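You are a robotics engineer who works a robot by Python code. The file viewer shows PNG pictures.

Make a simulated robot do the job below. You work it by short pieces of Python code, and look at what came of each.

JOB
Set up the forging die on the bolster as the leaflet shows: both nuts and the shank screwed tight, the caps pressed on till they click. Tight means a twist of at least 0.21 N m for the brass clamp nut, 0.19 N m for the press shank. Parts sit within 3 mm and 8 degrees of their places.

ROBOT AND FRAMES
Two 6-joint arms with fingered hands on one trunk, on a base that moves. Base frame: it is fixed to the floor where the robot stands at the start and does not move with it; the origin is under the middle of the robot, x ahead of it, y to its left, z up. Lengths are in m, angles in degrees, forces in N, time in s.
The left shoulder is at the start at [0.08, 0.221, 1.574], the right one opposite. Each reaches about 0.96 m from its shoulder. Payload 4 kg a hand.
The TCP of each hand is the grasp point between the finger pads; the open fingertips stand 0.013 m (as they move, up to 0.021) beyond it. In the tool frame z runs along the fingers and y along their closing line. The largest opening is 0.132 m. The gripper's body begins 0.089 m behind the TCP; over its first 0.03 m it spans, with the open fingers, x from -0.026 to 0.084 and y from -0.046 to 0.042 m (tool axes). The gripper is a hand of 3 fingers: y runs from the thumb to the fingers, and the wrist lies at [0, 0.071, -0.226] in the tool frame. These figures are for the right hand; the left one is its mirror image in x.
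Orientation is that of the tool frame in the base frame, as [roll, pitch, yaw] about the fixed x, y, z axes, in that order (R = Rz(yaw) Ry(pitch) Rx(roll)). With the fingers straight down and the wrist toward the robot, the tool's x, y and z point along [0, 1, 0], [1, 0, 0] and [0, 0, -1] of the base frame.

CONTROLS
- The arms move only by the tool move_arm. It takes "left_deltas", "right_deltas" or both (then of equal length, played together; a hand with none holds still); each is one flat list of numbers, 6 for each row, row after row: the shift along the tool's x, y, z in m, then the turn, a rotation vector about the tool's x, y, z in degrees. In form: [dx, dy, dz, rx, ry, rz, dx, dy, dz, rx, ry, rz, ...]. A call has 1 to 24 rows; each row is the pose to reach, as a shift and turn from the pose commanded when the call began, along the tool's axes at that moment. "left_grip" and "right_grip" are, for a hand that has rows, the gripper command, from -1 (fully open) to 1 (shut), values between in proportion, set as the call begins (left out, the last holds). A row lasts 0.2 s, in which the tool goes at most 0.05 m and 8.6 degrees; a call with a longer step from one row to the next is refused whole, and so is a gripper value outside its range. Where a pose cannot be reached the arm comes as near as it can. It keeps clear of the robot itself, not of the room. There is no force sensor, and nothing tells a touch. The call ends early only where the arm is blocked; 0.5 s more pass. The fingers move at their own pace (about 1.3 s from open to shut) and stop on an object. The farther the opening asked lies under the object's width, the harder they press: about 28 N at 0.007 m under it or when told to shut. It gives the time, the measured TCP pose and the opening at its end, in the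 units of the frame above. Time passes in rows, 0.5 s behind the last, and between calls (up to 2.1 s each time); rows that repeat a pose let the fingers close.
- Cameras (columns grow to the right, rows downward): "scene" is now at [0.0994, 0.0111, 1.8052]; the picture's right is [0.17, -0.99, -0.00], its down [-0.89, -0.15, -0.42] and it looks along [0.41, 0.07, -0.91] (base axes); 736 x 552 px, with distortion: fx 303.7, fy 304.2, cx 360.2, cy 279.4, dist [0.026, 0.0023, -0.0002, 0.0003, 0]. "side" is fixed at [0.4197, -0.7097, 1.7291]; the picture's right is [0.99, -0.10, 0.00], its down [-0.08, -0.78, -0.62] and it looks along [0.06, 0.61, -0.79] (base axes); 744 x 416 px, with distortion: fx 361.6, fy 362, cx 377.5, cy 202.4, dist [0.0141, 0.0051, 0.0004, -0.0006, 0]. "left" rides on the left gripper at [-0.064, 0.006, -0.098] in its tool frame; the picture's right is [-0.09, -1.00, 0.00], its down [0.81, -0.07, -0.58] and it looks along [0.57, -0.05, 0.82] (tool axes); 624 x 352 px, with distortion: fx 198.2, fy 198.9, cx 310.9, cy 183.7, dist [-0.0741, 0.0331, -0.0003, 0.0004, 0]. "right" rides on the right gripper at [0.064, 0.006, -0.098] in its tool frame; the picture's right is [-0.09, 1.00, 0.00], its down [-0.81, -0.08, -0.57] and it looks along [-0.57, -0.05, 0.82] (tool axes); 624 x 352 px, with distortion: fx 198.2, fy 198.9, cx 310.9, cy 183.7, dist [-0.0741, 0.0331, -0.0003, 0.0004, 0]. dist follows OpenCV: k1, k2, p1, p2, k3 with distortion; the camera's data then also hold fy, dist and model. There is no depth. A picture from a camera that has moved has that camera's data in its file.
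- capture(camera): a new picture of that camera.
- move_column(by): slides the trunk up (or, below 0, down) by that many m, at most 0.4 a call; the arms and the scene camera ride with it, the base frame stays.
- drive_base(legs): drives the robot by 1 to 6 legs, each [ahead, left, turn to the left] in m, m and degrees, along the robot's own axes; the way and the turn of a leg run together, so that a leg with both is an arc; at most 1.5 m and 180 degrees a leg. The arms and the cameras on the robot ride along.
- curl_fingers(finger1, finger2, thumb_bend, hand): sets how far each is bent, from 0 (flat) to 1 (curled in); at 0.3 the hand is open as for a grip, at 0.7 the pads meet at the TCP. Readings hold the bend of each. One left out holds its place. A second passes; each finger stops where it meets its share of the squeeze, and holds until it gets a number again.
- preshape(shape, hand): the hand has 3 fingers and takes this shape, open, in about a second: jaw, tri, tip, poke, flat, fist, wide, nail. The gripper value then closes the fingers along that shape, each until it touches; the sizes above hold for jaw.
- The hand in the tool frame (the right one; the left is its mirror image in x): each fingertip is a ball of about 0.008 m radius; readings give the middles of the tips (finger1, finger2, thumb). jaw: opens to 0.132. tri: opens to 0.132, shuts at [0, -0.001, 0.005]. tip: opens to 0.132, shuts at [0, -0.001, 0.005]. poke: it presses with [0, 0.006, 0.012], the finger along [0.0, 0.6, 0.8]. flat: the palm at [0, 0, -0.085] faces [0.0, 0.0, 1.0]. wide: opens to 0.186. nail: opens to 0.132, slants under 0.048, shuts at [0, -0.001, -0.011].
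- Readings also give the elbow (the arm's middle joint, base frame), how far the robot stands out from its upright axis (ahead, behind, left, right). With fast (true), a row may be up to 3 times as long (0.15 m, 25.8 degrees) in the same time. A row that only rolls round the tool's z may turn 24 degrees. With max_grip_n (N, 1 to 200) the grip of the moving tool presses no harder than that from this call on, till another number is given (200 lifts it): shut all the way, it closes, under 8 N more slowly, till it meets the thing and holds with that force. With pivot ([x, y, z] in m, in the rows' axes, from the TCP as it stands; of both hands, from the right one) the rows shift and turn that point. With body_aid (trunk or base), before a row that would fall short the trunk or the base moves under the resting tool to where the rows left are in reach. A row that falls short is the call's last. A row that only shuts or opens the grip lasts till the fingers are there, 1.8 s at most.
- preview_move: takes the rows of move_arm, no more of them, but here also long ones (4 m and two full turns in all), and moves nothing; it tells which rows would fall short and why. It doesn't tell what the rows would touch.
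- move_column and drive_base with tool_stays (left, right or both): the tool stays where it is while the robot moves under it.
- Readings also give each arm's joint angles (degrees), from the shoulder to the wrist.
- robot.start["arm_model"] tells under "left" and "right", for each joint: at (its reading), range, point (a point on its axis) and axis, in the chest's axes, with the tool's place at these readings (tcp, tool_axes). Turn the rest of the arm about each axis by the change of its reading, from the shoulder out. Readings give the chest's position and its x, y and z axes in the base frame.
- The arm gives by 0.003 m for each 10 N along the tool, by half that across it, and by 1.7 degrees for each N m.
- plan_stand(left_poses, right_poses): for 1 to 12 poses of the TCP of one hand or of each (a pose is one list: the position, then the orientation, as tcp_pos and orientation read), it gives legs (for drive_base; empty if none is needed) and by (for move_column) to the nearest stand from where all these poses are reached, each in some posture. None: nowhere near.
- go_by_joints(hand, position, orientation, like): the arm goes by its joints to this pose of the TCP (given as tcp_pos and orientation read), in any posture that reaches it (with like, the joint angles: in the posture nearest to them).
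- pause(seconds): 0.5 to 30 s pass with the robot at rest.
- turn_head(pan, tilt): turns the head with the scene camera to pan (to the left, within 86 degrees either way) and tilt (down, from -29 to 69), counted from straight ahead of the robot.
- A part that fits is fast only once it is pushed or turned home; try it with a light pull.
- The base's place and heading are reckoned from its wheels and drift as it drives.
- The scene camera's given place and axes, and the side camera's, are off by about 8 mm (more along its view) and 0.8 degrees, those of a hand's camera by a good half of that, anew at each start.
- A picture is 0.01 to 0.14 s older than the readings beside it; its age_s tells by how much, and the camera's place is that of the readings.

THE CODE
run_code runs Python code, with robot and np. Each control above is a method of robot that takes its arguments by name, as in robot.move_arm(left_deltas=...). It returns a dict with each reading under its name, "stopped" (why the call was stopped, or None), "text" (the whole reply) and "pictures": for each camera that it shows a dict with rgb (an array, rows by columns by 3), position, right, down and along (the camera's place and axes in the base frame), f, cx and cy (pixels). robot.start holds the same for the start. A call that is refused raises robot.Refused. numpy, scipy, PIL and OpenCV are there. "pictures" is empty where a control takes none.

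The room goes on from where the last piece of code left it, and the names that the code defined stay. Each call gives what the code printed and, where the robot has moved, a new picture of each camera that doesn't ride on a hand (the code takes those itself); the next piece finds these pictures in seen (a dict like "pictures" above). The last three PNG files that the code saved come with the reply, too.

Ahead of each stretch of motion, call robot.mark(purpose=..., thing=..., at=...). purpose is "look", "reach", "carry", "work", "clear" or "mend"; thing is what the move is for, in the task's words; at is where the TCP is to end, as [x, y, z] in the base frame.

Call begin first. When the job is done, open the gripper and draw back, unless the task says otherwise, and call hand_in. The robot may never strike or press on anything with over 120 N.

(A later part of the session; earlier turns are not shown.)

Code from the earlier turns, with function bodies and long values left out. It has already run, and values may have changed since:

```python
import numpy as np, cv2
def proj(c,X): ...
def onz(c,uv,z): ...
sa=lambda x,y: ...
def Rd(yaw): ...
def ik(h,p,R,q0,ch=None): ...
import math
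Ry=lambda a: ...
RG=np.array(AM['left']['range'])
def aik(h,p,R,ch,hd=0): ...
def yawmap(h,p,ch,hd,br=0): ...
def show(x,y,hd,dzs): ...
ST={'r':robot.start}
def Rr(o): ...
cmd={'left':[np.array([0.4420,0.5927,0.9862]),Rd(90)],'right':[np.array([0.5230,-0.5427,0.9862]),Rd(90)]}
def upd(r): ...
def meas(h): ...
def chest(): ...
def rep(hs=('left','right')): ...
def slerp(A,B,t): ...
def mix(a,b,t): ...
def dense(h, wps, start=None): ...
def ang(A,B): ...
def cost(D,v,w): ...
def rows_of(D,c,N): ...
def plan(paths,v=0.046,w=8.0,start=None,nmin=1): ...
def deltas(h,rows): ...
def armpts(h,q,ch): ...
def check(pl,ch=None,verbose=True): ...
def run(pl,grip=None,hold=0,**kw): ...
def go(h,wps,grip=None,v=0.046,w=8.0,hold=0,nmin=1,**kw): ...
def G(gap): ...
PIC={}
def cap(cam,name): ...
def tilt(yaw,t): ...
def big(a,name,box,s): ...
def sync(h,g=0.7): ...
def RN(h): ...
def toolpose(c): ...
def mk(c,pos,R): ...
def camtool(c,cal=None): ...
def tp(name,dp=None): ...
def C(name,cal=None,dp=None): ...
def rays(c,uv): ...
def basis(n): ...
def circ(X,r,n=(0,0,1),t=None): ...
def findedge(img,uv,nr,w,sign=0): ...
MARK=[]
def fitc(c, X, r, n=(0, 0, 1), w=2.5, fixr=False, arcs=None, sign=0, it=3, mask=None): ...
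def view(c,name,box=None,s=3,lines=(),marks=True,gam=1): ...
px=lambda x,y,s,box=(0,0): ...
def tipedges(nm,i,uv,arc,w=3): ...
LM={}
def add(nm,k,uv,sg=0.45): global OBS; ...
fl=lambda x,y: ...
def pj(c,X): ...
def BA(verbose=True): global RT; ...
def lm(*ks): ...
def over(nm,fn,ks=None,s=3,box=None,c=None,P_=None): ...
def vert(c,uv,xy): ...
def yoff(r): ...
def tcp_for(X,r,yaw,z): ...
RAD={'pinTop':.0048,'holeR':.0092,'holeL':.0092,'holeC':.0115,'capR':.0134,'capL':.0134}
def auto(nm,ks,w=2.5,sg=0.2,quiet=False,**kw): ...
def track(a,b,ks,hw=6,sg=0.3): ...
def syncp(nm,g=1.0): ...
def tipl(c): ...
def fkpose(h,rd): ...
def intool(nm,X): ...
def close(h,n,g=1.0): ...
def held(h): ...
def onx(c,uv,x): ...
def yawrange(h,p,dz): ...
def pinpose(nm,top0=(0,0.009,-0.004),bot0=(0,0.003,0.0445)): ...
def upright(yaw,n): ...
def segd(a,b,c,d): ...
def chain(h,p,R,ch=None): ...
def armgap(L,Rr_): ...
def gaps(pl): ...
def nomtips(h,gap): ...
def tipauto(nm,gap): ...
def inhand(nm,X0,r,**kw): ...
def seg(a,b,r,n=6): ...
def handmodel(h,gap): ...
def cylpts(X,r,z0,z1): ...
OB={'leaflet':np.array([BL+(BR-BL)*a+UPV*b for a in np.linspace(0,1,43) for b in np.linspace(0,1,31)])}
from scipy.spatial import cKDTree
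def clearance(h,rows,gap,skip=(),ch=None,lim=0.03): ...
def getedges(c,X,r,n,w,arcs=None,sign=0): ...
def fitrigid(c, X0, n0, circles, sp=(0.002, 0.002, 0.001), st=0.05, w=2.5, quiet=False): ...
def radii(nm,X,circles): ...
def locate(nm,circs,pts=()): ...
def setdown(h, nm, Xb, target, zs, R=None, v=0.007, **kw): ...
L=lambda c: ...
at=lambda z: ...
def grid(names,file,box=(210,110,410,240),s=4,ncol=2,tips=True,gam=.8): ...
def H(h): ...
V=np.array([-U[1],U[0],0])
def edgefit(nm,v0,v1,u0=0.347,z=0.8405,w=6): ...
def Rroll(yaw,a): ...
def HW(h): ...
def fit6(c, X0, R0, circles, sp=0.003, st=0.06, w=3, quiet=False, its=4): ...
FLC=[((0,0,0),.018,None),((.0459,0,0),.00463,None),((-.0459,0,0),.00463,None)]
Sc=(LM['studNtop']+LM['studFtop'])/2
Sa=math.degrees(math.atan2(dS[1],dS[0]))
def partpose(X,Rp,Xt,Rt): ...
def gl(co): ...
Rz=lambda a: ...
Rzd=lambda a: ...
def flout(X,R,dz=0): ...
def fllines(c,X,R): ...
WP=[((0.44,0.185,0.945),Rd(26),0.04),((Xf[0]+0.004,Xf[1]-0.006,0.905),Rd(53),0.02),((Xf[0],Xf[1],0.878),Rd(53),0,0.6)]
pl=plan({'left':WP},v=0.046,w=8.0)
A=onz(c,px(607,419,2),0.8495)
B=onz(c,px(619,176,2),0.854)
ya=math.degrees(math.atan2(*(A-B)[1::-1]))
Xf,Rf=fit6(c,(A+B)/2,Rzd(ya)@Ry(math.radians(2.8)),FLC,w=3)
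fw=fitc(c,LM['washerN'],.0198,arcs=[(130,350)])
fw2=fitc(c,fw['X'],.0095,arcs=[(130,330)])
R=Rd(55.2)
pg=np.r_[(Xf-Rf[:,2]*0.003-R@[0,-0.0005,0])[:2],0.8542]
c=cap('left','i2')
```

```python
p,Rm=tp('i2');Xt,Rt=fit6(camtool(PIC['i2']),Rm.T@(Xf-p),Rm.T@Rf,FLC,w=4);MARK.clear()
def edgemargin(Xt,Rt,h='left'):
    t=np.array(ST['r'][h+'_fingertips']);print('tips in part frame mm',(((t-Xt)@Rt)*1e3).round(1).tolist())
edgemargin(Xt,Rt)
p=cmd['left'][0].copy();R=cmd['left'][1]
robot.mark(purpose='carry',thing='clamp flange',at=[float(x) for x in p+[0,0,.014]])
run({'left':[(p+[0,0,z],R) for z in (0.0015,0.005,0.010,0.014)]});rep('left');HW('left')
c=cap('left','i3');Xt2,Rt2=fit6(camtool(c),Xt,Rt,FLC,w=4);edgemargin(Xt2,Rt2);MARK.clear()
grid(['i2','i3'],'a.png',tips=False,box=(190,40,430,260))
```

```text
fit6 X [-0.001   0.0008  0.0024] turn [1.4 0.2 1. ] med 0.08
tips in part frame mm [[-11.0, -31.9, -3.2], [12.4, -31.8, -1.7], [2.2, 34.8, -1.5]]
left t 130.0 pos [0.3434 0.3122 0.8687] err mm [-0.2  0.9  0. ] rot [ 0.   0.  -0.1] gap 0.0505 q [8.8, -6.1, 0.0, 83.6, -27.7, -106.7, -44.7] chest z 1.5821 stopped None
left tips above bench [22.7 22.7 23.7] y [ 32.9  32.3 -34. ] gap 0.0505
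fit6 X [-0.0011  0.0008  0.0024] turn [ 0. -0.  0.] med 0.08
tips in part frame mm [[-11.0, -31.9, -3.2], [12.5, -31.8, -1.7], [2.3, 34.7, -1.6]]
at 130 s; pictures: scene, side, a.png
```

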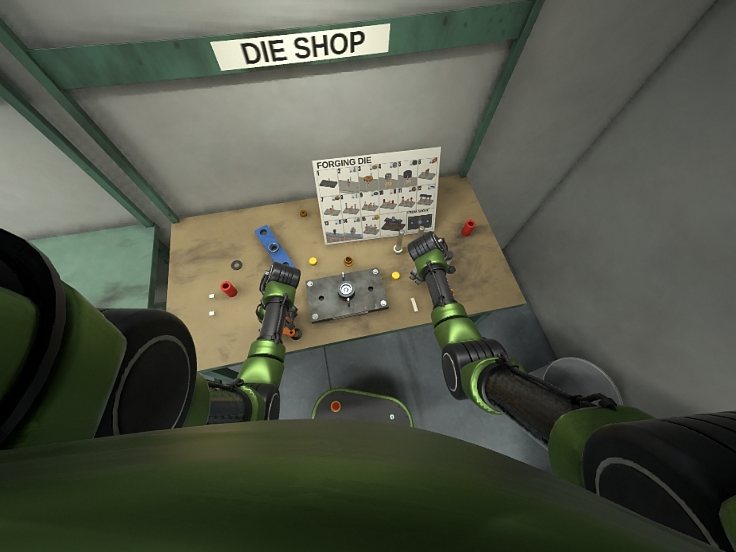

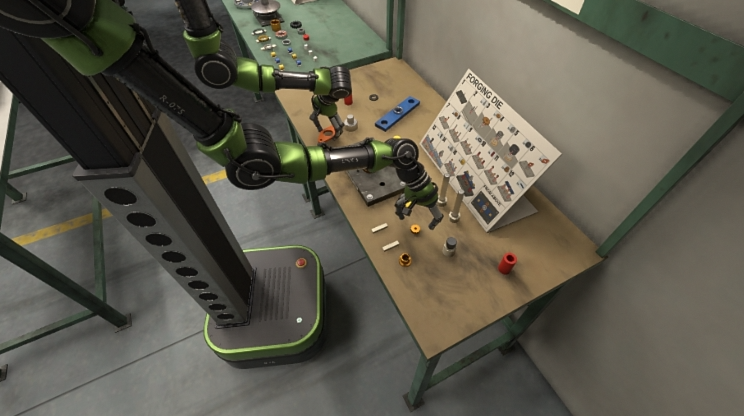

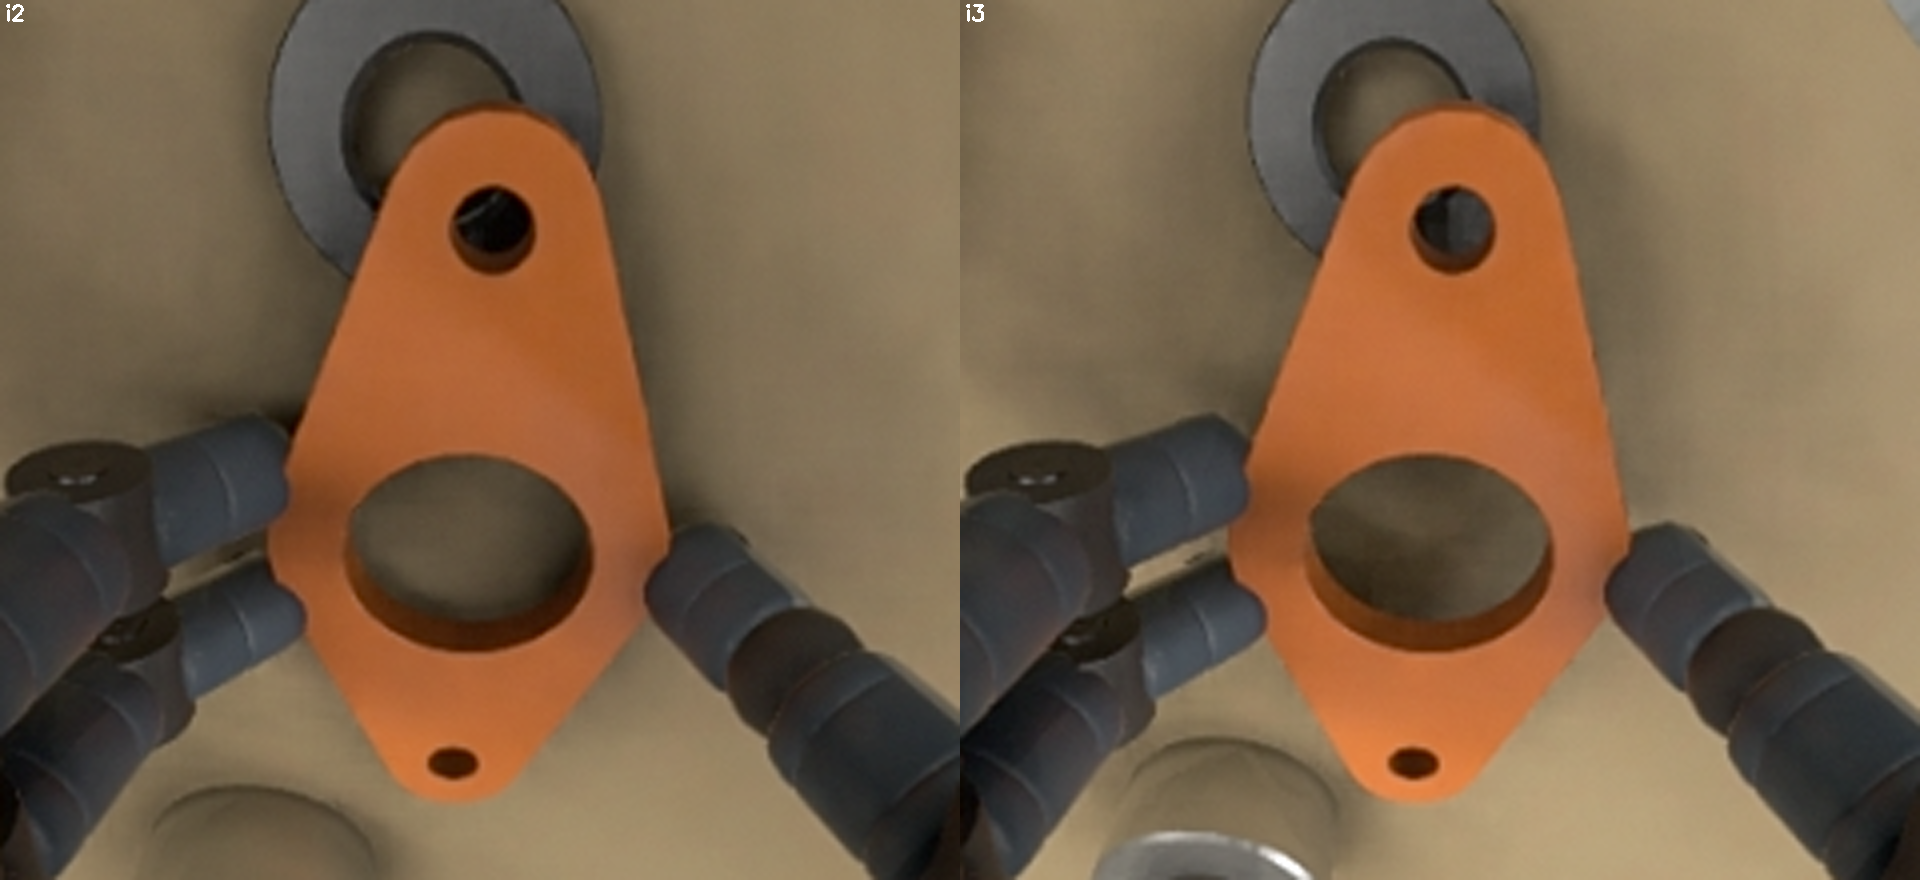

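```python
Xt,Rt=Xt2,Rt2
WP=[partpose((0.375,0.268,0.905),Rzd(40),Xt,Rt)+(0.04,0.8),partpose((0.432,0.19,0.944),Rzd(25),Xt,Rt)+(0.03,1),partpose((Sc[0],Sc[1],0.9445),Rzd(Sa),Xt,Rt)+(0,0.9)]
pl=plan({'left':WP},v=0.019,w=4.5);assert check(pl)
# clearance of the flange's underside from the studs and ring
mn=9
for p_,R_ in pl['left']:
    O=flout(p_+R_@Xt,R_@Rt,-.008)
    for k_ in('studNtop','studFtop','ringtop','shanktop'): mn=min(mn,cKDTree(OB[k_]).query(O)[0].min())
print('min clearance',round(mn,4))
assert mn>0.005
robot.mark(purpose='carry',thing='clamp flange',at=[float(x) for x in WP[-1][0]])
run(pl);rep('left');HW('left')
c=cap('left','i4');view(c,'a.png',s=3,gam=.8)
```

```text
left 16 rows; margins [8, 8, 7, 7, 6, 6, 5, 4, 4, 3, 3, 3, 3, 3, 3, 3] max jump 3 end q [ -22.   10.    0.   78.  -33. -112.  -53.] elbow z min 1.206
min clearance 0.0075
left t 133.8 pos [0.479  0.1245 0.9466] err mm [-1.7 -0.8 -0.4] rot [-0.31  0.21  0.08] gap 0.0504 q [-22.3, 9.6, 0.0, 79.0, -33.1, -112.1, -52.5] chest z 1.584 stopped None
left tips above bench [100.1 101.5 101.5] y [ 32.9  32.3 -34. ] gap 0.0504
at 134 s; pictures: scene, side, a.png
```

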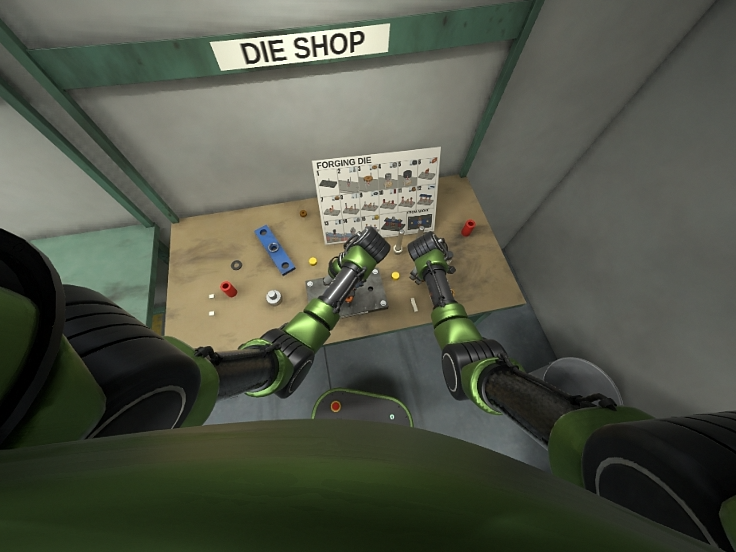

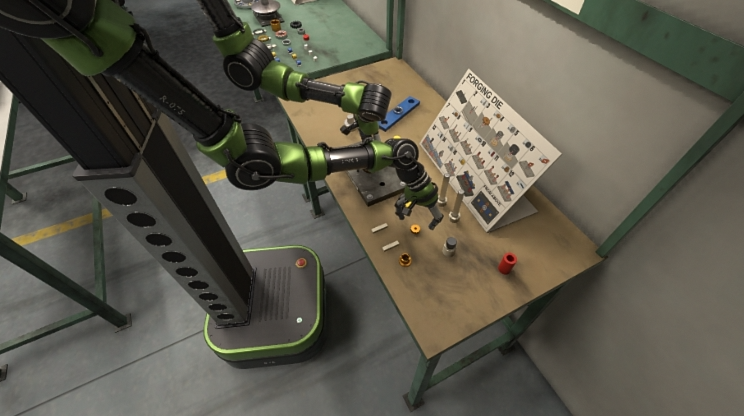

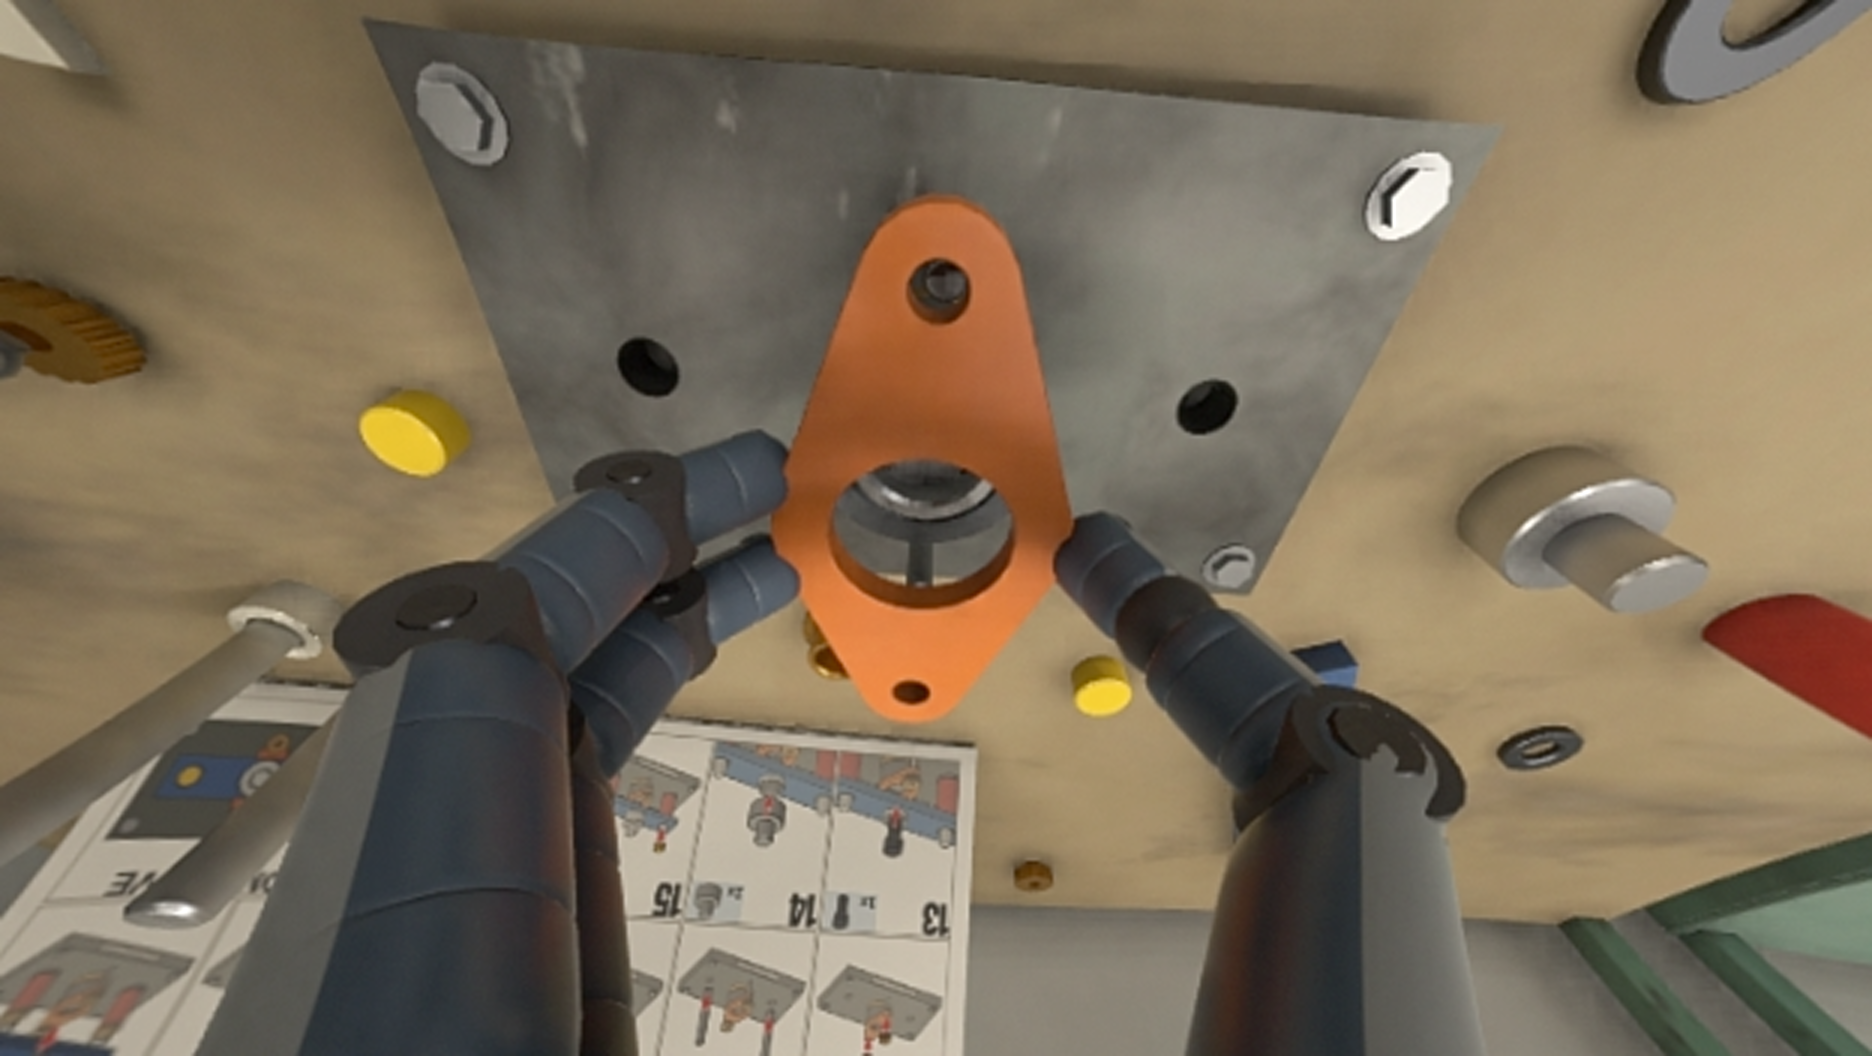

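```python
locate('h9',['holeL','holeR','capR','studNtop'])
locate('i4',['holeL','holeR','capR','capL'],[('cNR',(363,17),0.5)])
c=C('i4');Xt2,Rt2=fit6(camtool(PIC['i4']),Xt,Rt,FLC,w=3);edgemargin(Xt2,Rt2)
fs=fitc(c,LM['studNtop'],RAD['studNtop'],w=2);print('stud seen - LM',(fs['X']-LM['studNtop'])*1e3,fs['r'])
p,Rm=tp('i4');Xw,Rw=p+Rm@Xt2,Rm@Rt2
for s_,k_ in((-1,'studNtop'),(1,'studFtop')): print(k_,LM[k_],'hole bottom - stud mm',((Xw+Rw@[s_*.0459,0,-.008]-LM[k_])*1e3).round(1))
view(c,'a.png',(270,55,360,250),6,gam=.7,lines=[proj(c,circ(LM['studFtop']-[0,0,z],.0037)) for z in(0.03,0.04,0.05)])
```

```text
h9 holeL d mm [-0.  -0.1] r 9.21 med 0.07 n 72
h9 holeR d mm [-0.1 -0.5] r 9.19 med 0.06 n 72
h9 capR d mm [-0.2 -0.1] r 13.39 med 0.15 n 72
h9 studNtop d mm [-0.2 -0. ] r 3.2 med 0.34 n 71
tp-cmd mm [-0.5 -0.6 -1.2] [ 0.47  0.16 -0.01]
i4 holeL d mm [-0.9  1. ] r 9.18 med 0.05 n 72
i4 holeR d mm [-0.6  0.2] r 9.18 med 0.05 n 72
i4 capR d mm [-0.4  0.2] r 13.47 med 0.12 n 72
i4 capL d mm [-0.7  1. ] r 13.62 med 0.16 n 72
tp-cmd mm [-1.2 -1.5 -0.1] [-0.22  0.06  0.06]
fit6 X [-0.0011  0.0008  0.0025] turn [ 0.  -0.1  0.3] med 0.11
tips in part frame mm [[-11.1, -31.9, -3.1], [12.4, -31.9, -1.7], [2.5, 34.7, -1.5]]
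stud seen - LM [-0.0519 -0.1414  0.    ] 0.003153602613563254
studNtop [0.4375 0.1078 0.9295] hole bottom - stud mm [-1.3 -1.9  6.9]
studFtop [0.5227 0.1409 0.9294] hole bottom - stud mm [-1.1 -1.3  6.9]
at 134 s; pictures: a.png
```

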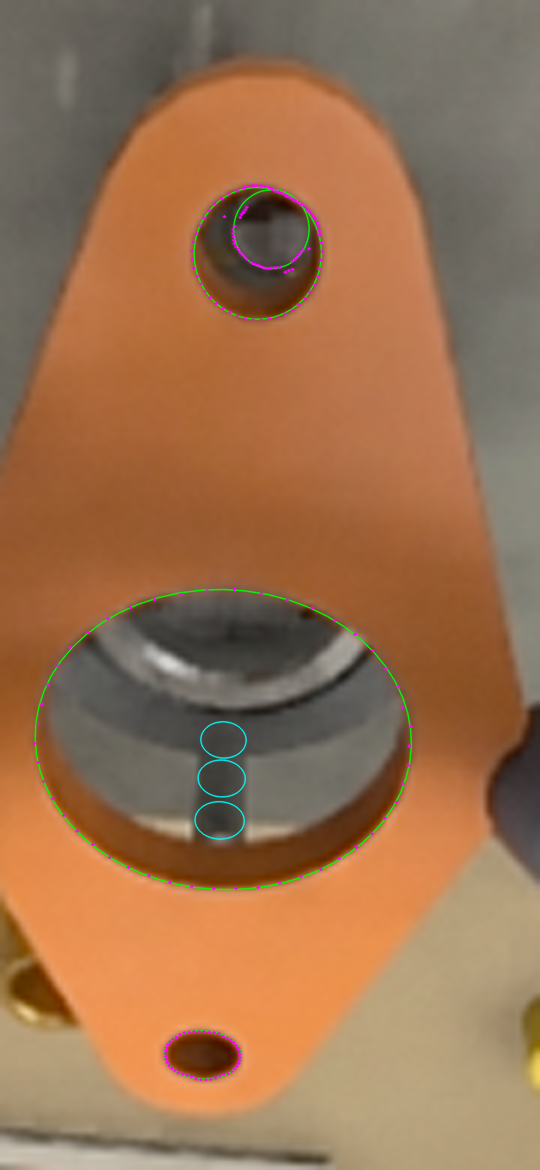

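```python
Xt,Rt=Xt2,Rt2;syncp('i4')
Sc=(LM['studNtop']+LM['studFtop'])/2;dS=LM['studFtop']-LM['studNtop'];Sa=math.degrees(math.atan2(dS[1],dS[0]))
robot.mark(purpose='carry',thing='clamp flange',at=[float(x) for x in partpose((Sc[0],Sc[1],0.9135),Rzd(Sa),Xt,Rt)[0]])
run({'left':[partpose((Sc[0],Sc[1],z),Rzd(Sa),Xt,Rt) for z in (0.9420,0.9398)]});rep('left')
cap('left','i5');locate('i5',['holeL','holeR','capR','capL'])
def flcheck(nm):
    global Xt,Rt
    c=C(nm);Xt,Rt=fit6(camtool(PIC[nm]),Xt,Rt,FLC,w=3)
    p,Rm=tp(nm);Xw,Rw=p+Rm@Xt,Rm@Rt
    for s_,k_ in((-1,'studNtop'),(1,'studFtop')): print(k_,'hole bottom - stud mm',((Xw+Rw@[s_*.0459,0,-.008]-LM[k_])*1e3).round(1))
    print('tilt',np.degrees(Rw[:2,2]).round(1),'top z',Xw[2].round(4))
flcheck('i5');view(C('i5'),'a.png',(270,55,360,250),6,gam=.7)
```

```text
left t 134.8 pos [0.4812 0.1268 0.9419] err mm [ 0.4  1.4 -0.4] rot [-0.11  0.07 -0.12] gap 0.0504 q [-22.0, 9.7, 0.0, 78.0, -33.1, -111.0, -52.8] chest z 1.584 stopped None
i5 holeL d mm [0.  1.1] r 9.22 med 0.08 n 72
i5 holeR d mm [0.2 0.4] r 9.22 med 0.06 n 72
i5 capR d mm [0.4 0.4] r 13.56 med 0.07 n 72
i5 capL d mm [0.8 1.6] r 13.56 med 0.15 n 72
tp-cmd mm [ 0.4  0.4 -0.2] [-0.09  0.04 -0.16]
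fit6 X [-0.0011  0.0008  0.0025] turn [-0.1 -0.1  0. ] med 0.1
studNtop hole bottom - stud mm [0.2 0.4 2.1]
studFtop hole bottom - stud mm [0.6 0.4 2.1]
tilt [-0.   0.1] top z 0.9396
at 135 s; pictures: scene, side, a.png
```

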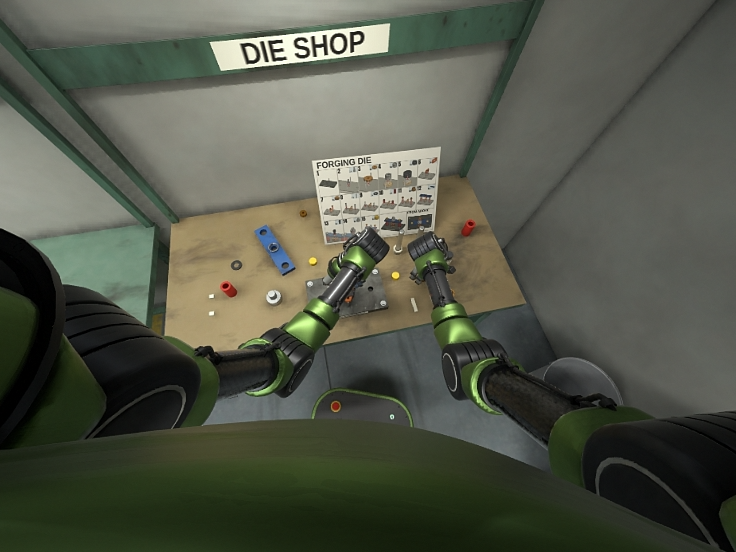

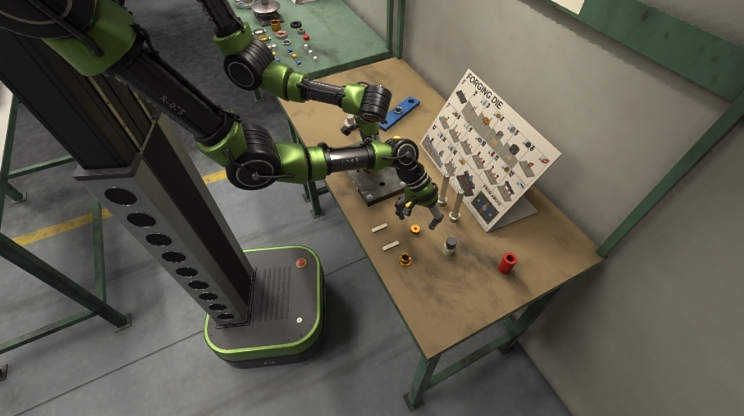

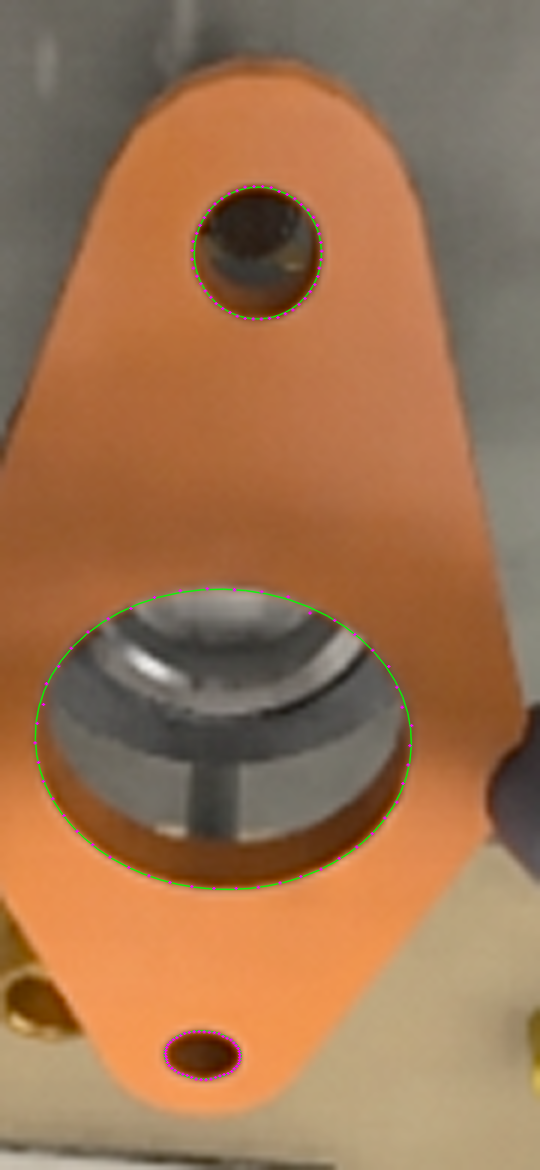

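```python
syncp('i5',0.8)
run({'left':[partpose((Sc[0],Sc[1],z),Rzd(Sa),Xt,Rt) for z in (0.9380,0.9360,0.9335,0.9295,0.9245,0.9195,0.9158,0.9134)]});rep('left');HW('left')
cap('left','i6');locate('i6',['holeL','holeR','capR']);flcheck('i6');MARK.clear();view(C('i6'),'a.png',(200,20,430,270),4,gam=.7)
```

```text
left t 136.6 pos [0.4813 0.1252 0.9171] err mm [ 0.5 -0.2  1.1] rot [ 0.28 -0.28 -0.1 ] gap 0.0499 q [-22.3, 10.6, 0.0, 72.5, -32.7, -107.3, -49.8] chest z 1.5841 stopped None
left tips above bench [70.1 71.  72.3] y [ 32.5  30.8 -35.2] gap 0.0499
i6 holeL d mm [-0.1  0.1] r 9.21 med 0.04 n 72
i6 holeR d mm [ 0.1 -0.7] r 9.23 med 0.05 n 72
i6 capR d mm [ 0.3 -1.1] r 13.64 med 0.13 n 72
tp-cmd mm [0.4 0.2 1. ] [ 0.37 -0.3  -0.13]
fit6 X [-0.0015  0.0001  0.0028] turn [-0.9  0.2  0.3] med 0.18
studNtop hole bottom - stud mm [ -0.2   0.5 -23.6]
studFtop hole bottom - stud mm [  0.1   0.8 -23.2]
tilt [-0.4  0.6] top z 0.9141
at 137 s; pictures: scene, side, a.png
```

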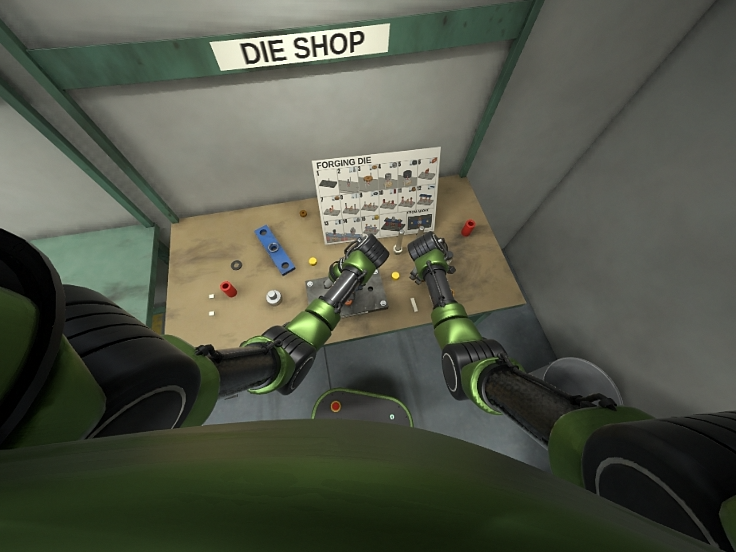

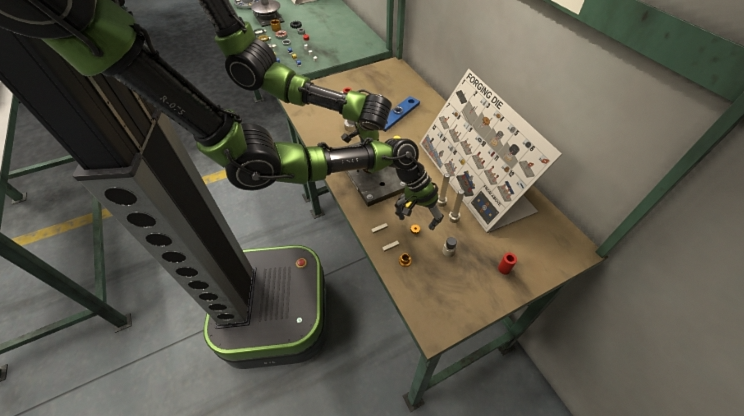

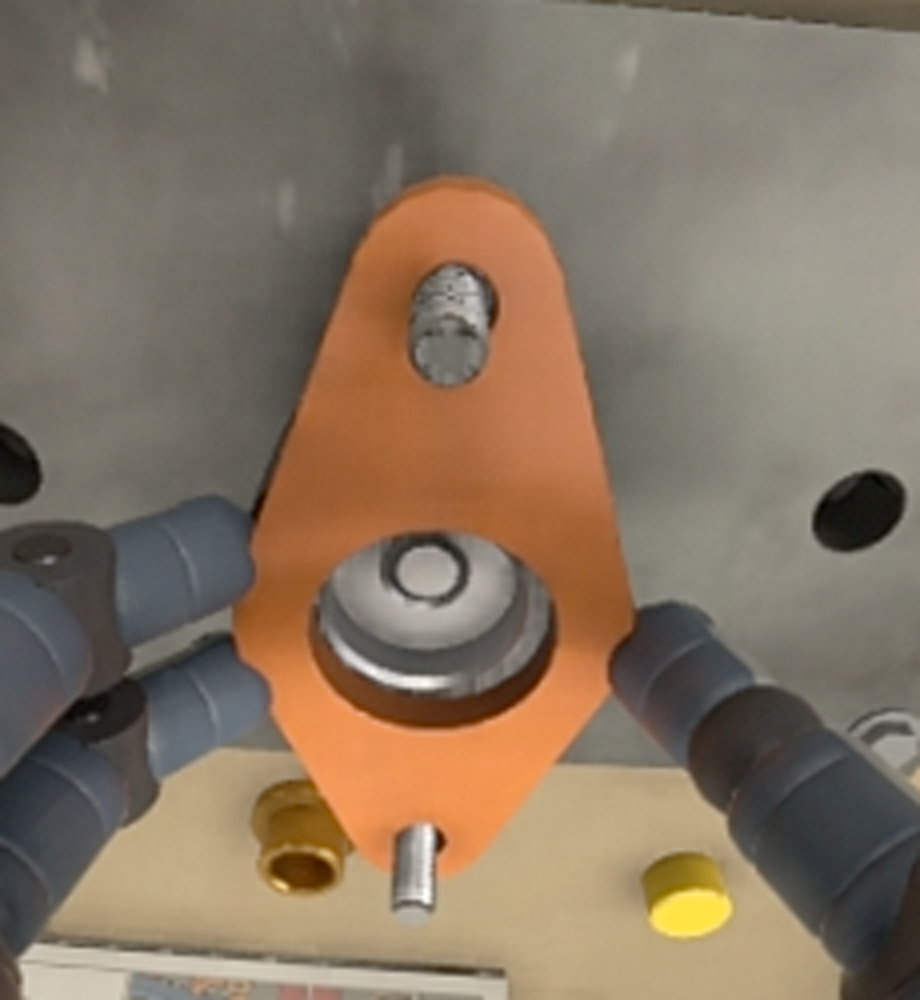

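```python
for h in('left','right'):
    for k_ in('studNtop','studFtop'):
        for z in(0.929,0.950):
            print(h,k_,z,[(dz,yawrange(h,np.r_[LM[k_][:2],z],dz)) for dz in(0.01,-0.1,-0.2)])
for dz in(0.01,-0.1,-0.15,-0.2,-0.25,-0.3): print(dz,'nutL',yawrange('left',np.r_[LM['nutL'][:2],0.855],dz),'nutR',yawrange('right',np.r_[LM['nutR'][:2],0.855],dz))
print(RG)
print(ST['r']['text'][-900:])
view(C('n1'),'a.png',(230,90,400,250),6,gam=.8)
```

```text
left studNtop 0.929 [(0.01, [[-180, -115], [-100, 15], [130, 175]]), (-0.1, [[-180, -120], [-95, -15], [160, 175]]), (-0.2, [[-180, -120], [-95, -35]])]
left studNtop 0.95 [(0.01, [[-180, -115], [-100, 5], [140, 175]]), (-0.1, [[-180, -120], [-95, -20], [165, 175]]), (-0.2, [[-175, -120], [-95, -40]])]
left studFtop 0.929 [(0.01, [[-180, -110], [-90, 35], [125, 175]]), (-0.1, [[-180, -110], [-90, 0], [160, 175]]), (-0.2, [[-180, -115], [-85, -20]])]
left studFtop 0.95 [(0.01, [[-180, -110], [-90, 25], [135, 175]]), (-0.1, [[-180, -110], [-90, -5], [165, 175]]), (-0.2, [[-175, -115], [-85, -25]])]
right studNtop 0.929 [(0.01, [[-180, -55], [-40, 120], [145, 175]]), (-0.1, [[-150, -60], [-35, 55]]), (-0.2, [[-130, -60], [-35, 35]])]
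right studNtop 0.95 [(0.01, [[-180, -55], [-40, 90]]), (-0.1, [[-145, -60], [-35, 50]]), (-0.2, [[-125, -60], [-35, 30]])]
right studFtop 0.929 [(0.01, [[-135, -60], [-40, 30]]), (-0.1, [[-175, -60], [-40, 75]]), (-0.2, [[-145, -65], [-40, 45]])]
right studFtop 0.95 [(0.01, [[-145, -60], [-40, 45]]), (-0.1, [[-165, -60], [-40, 65]]), (-0.2, [[-140, -65], [-35, 40]])]
0.01 nutL [] nutR [[-155, -85], [-70, -5]]
-0.1 nutL [] nutR [[-180, -90], [-70, 70], [130, 175]]
-0.15 nutL [] nutR [[-180, -90], [-70, 35], [165, 175]]
-0.2 nutL [] nutR [[-180, -90], [-70, 20]]
-0.25 nutL [[-120, -90], [-70, -40]] nutR [[-170, -90], [-65, 10]]
-0.3 nutL [[-135, -90], [-70, -25]] nutR [[-160, -95], [-65, 0]]
[[-107.  107.]
 [ -66.  124.]
 [   0.    0.]
 [   2.  147.]
 [-164.  164.]
 [-115.  115.]
 [-172.  172.]]
5, 0.56, 0.54]
left_fingertips: [[-0.012, 0.0325, 0.0052], [0.0126, 0.0308, 0.0059], [0.0003, -0.0352, 0.0039]]
left_joint angles: [-22.3, 10.6, 0.0, 72.5, -32.7, -107.3, -49.8]
left_elbow: [0.1796, 0.1791, 1.2214]
right_tcp_pos: [0.5931, -0.1276, 0.9003]
right_orientation: [179.8, 0.1, -125.0]
right_finger_gap: 0.0715
right_shape: jaw
right_bend: [0.48, 0.48, 0.49]
right_fingertips: [[0.0121, 0.0442, 0.0052], [-0.0124, 0.044, 0.0052], [0.0, -0.0445, 0.003]]
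right_joint angles: [-16.3, 16.8, 0.0, 61.1, -36.9, -56.4, -113.6]
right_elbow: [0.218, -0.1793, 1.2331]
left joints allow a turn about the tool's z of: [120.0, -20.0]
trunk travel left (down, up): [-0.836, 0.004]
robot x, y, heading: [-0.0001, 0.001, -0.0]
stands out: [0.661, 0.29, 0.314, 0.31]
chest position: [0.0043, -0.0005, 1.5841]
chest axes: [[1.0, 0.0, -0.0026], [0.0, 1.0, 0.0], [0.0026, 0.0, 1.0]]
head pan, tilt: [9.6, 65.0]
at 137 s; pictures: a.png
```

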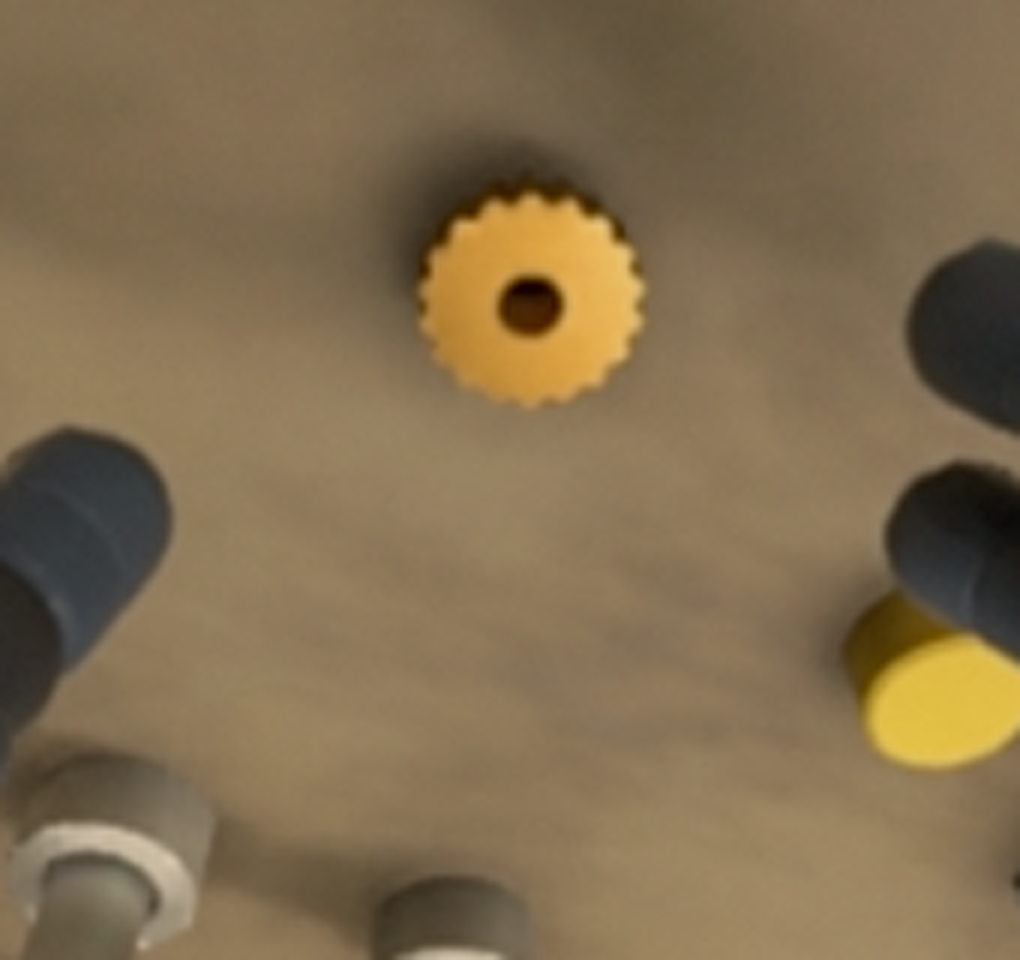

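```python
cap('right','n2');c=C('n2');fn=fitc(c,LM['nutR'],.0041);print(fn,LM['nutR']);MARK.clear()
print(tp('n2')[0],cmd['right'][0])
syncp('n2')
pn=tcp_for(fn['X'],.0135,235,0.8552)
pL=cmd['left'][0];RL=cmd['left'][1]
WL=[(pL+[0,0,0.001],RL,0,0.04),(pL+[0,0,0.026],RL,0.012,0.35),(pL+V*0.075+[0,0,0.04],Rd(8),0.04),((0.56,0.46,0.95),Rd(-50))]
WR_=[(pn+[0,0,.025],Rd(235),0.005),(pn,Rd(235),0,0.7)]
pl=plan({'left':WL,'right':WR_});print(check(pl),gaps(pl));print(np.array([x[0] for x in pl['left']]).round(3))
OB['flangeS']=np.vstack([flout(np.r_[Sc[:2],0.914],Rzd(Sa))*[1,1,1],circ(np.r_[Sc[:2],0.914],.018)])
print([clearance('left',[x],0.068,lim=.012) for x in pl['left']],clearance('right',pl['right'],0.045,skip=('nutR',)))
for y in range(-55,-220,-20): print(y,round(armgap((np.array([0.56,0.46,0.95]),Rd(-50)),(np.r_[LM['studNtop'][:2],0.93],Rd(y))),3),end='; ')
```

```text
{'X': array([ 0.5912, -0.1276,  0.8549]), 'r': np.float64(0.004119292837862504), 'uv': array([318.1218, 140.4939]), 'med': 0.03995404340859124, 'n': 72} [ 0.5908 -0.1276  0.8549]
[ 0.5929 -0.128   0.8998] [ 0.5924 -0.1281  0.8995]
left 12 rows; margins [8, 6, 6, 11, 19, 27, 36, 44, 46, 33, 19, 13] max jump 14 end q [  25.   14.    0.   73.  -13.  -49. -159.] elbow z min 1.211
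right 12 rows; margins [34, 32, 31, 30, 28, 27, 26, 25, 23, 22, 21, 20] max jump 1 end q [ -16.   22.    0.   45.  -43.  -48. -104.] elbow z min 1.239
True 0.151
[[0.481 0.125 0.917]
 [0.481 0.126 0.933]
 [0.47  0.154 0.948]
 [0.461 0.195 0.954]
 [0.469 0.232 0.955]
 [0.483 0.268 0.954]
 [0.497 0.303 0.954]
 [0.511 0.338 0.953]
 [0.525 0.374 0.952]
 [0.539 0.409 0.951]
 [0.554 0.444 0.95 ]
 [0.56  0.46  0.95 ]]
[{'ringtop': 0.005, 'flangeS': 0.005}, {'flangeS': 0.01}, {}, {}, {}, {}, {}, {}, {}, {}, {}, {}] {}
-55 0.271; -75 0.247; -95 0.225; -115 0.206; -135 0.193; -155 0.188; -175 0.191; -195 0.202; -215 0.219;
at 137 s; pictures: none, as the robot has not moved
```

```python
pl={'left':[(pL.copy(),RL)]+pl['left'],'right':[pl['right'][0]]+pl['right']}
robot.mark(purpose='reach',thing='brass clamp nut',at=[float(x) for x in pn])
run(pl,{'left':G(0.068),'right':G(0.038)});rep('left');rep('right');HW('right')
cap('right','n3')
run({'right':[(pn,Rd(235))]},{'right':1.0},max_grip_n=10);HW('right')
cap('right','n4');grid(['n3','n4'],'a.png',tips=True,box=(230,110,400,250),s=5)
```

```text
left t 139.8 pos [0.5614 0.4617 0.9508] err mm [1.4 1.7 0.8] rot [ 0.28 -0.02  0.1 ] gap 0.0674 q [24.5, 13.6, 0.0, 74.6, -13.3, -49.7, -159.4] chest z 1.5824 stopped None
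right t 139.8 pos [ 0.5925 -0.1284  0.8556] err mm [-0.2  0.3  0.4] rot [-0.36  0.01  0.  ] gap 0.0375 q [-16.4, 20.8, 0.0, 47.0, -42.3, -48.8, -105.4] chest z 1.5824 stopped None
right tips above bench [ 9.3  9.8 10.9] y [ 27.3  26.5 -27.8] gap 0.0375
right tips above bench [ 8.3  9.5 10.3] y [ 18.6  18.1 -18.5] gap 0.0195
at 141 s; pictures: scene, side, a.png
```

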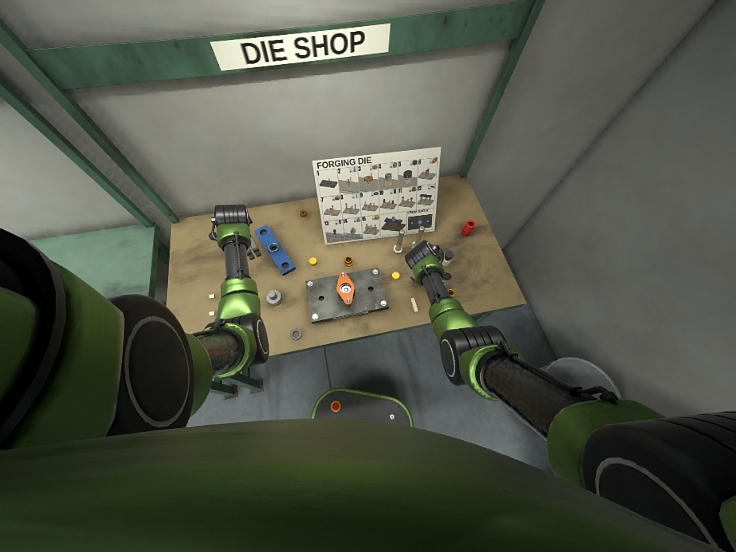

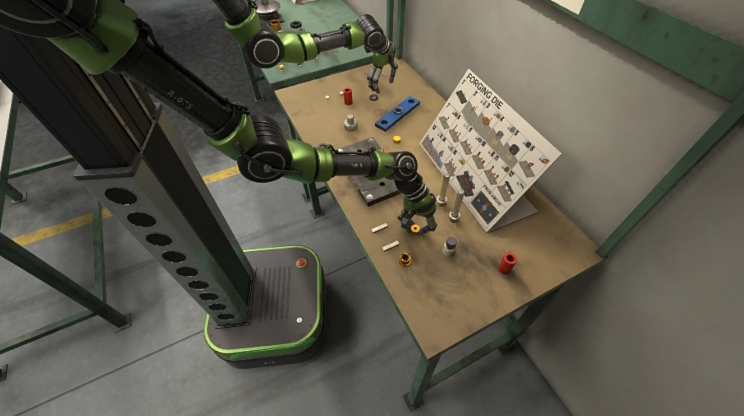

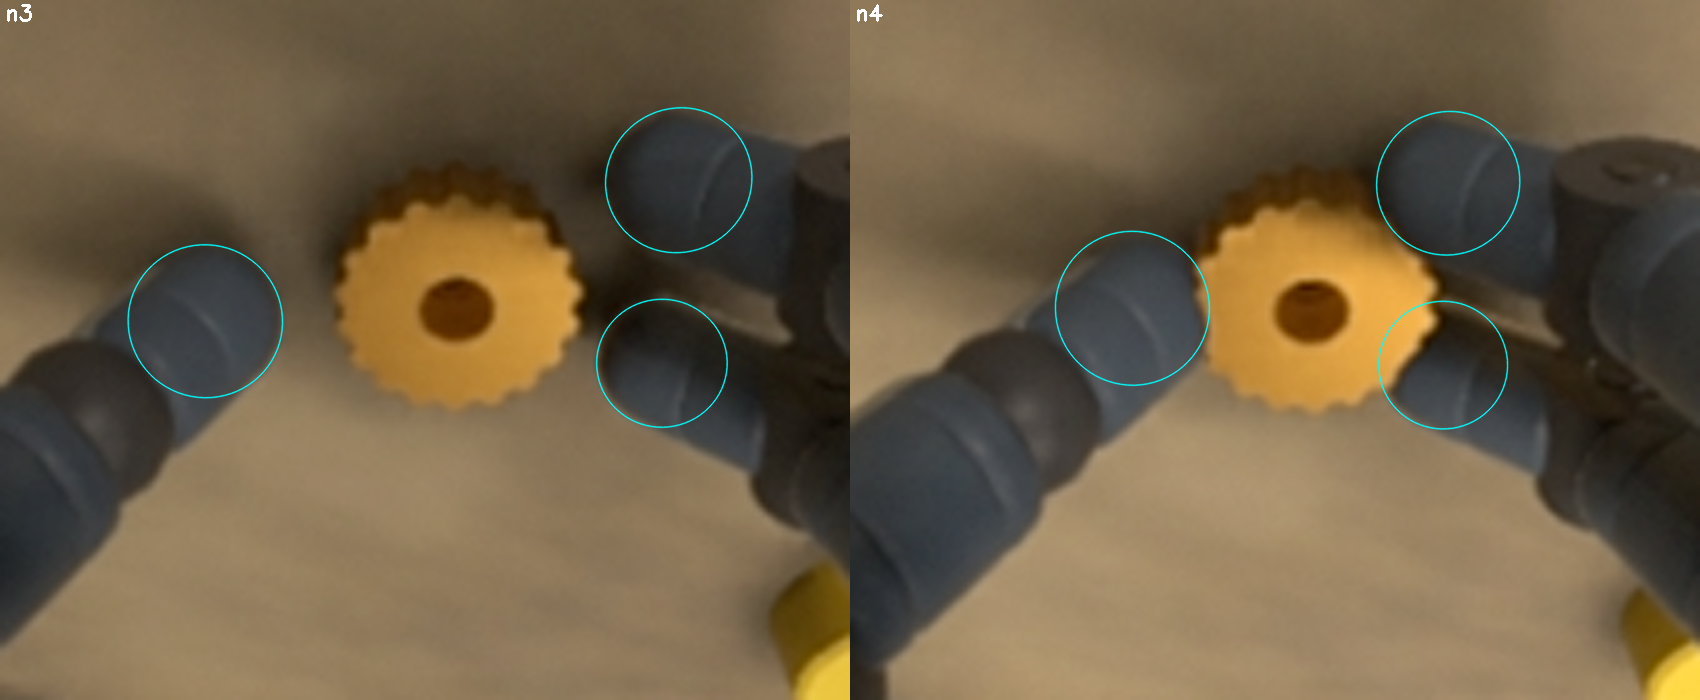

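```python
p,Rm=tp('n4');f=inhand('n4',Rm.T@(fn['X']-p),.0041);print(f);MARK.clear();Xn=f['X']
SN=LM['studNtop'];SF=LM['studFtop']
R=Rd(300);pe=np.r_[SN[:2],0.9490]-R@Xn
WP=[(pn+[-.002,.003,.018],Rd(235),0.012,0.3),((0.545,-0.06,0.915),Rd(258),0.04,0.9),((0.465,0.06,0.951),Rd(292),0.03,1),(pe,R,0,0.8)]
pl=plan({'right':WP},v=0.026,w=7);assert check(pl);print(gaps(pl),clearance('right',pl['right'],0.02,skip=('nutR',),lim=.02))
robot.mark(purpose='carry',thing='brass clamp nut',at=[float(x) for x in pe])
run(pl);rep('right');HW('right')
cap('right','n5');view(PIC['n5'],'a.png',s=3,gam=.8)
```

```text
{'X': array([0.    , 0.0025, 0.001 ]), 'r': np.float64(0.004286466836133527), 'uv': array([321.8895, 172.0354]), 'med': 0.047107299030473594, 'n': 72}
right 16 rows; margins [23, 26, 31, 37, 42, 43, 38, 33, 29, 24, 20, 16, 13, 12, 11, 11] max jump 6 end q [ -45.    6.    0.   84.  -12.  -51. -161.] elbow z min 1.211
0.262 {'studNtop': 0.011}
right t 145.0 pos [0.4379 0.1097 0.9491] err mm [-1.8  0.7 -0.9] rot [-0.12 -0.19 -0.2 ] gap 0.0201 q [-45.0, 5.6, 0.0, 84.4, -12.6, -51.6, -160.5] chest z 1.5828 stopped None
right tips above bench [103.  103.1 103.8] y [ 18.4  18.1 -18.5] gap 0.0201
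at 145 s; pictures: scene, side, a.png
```

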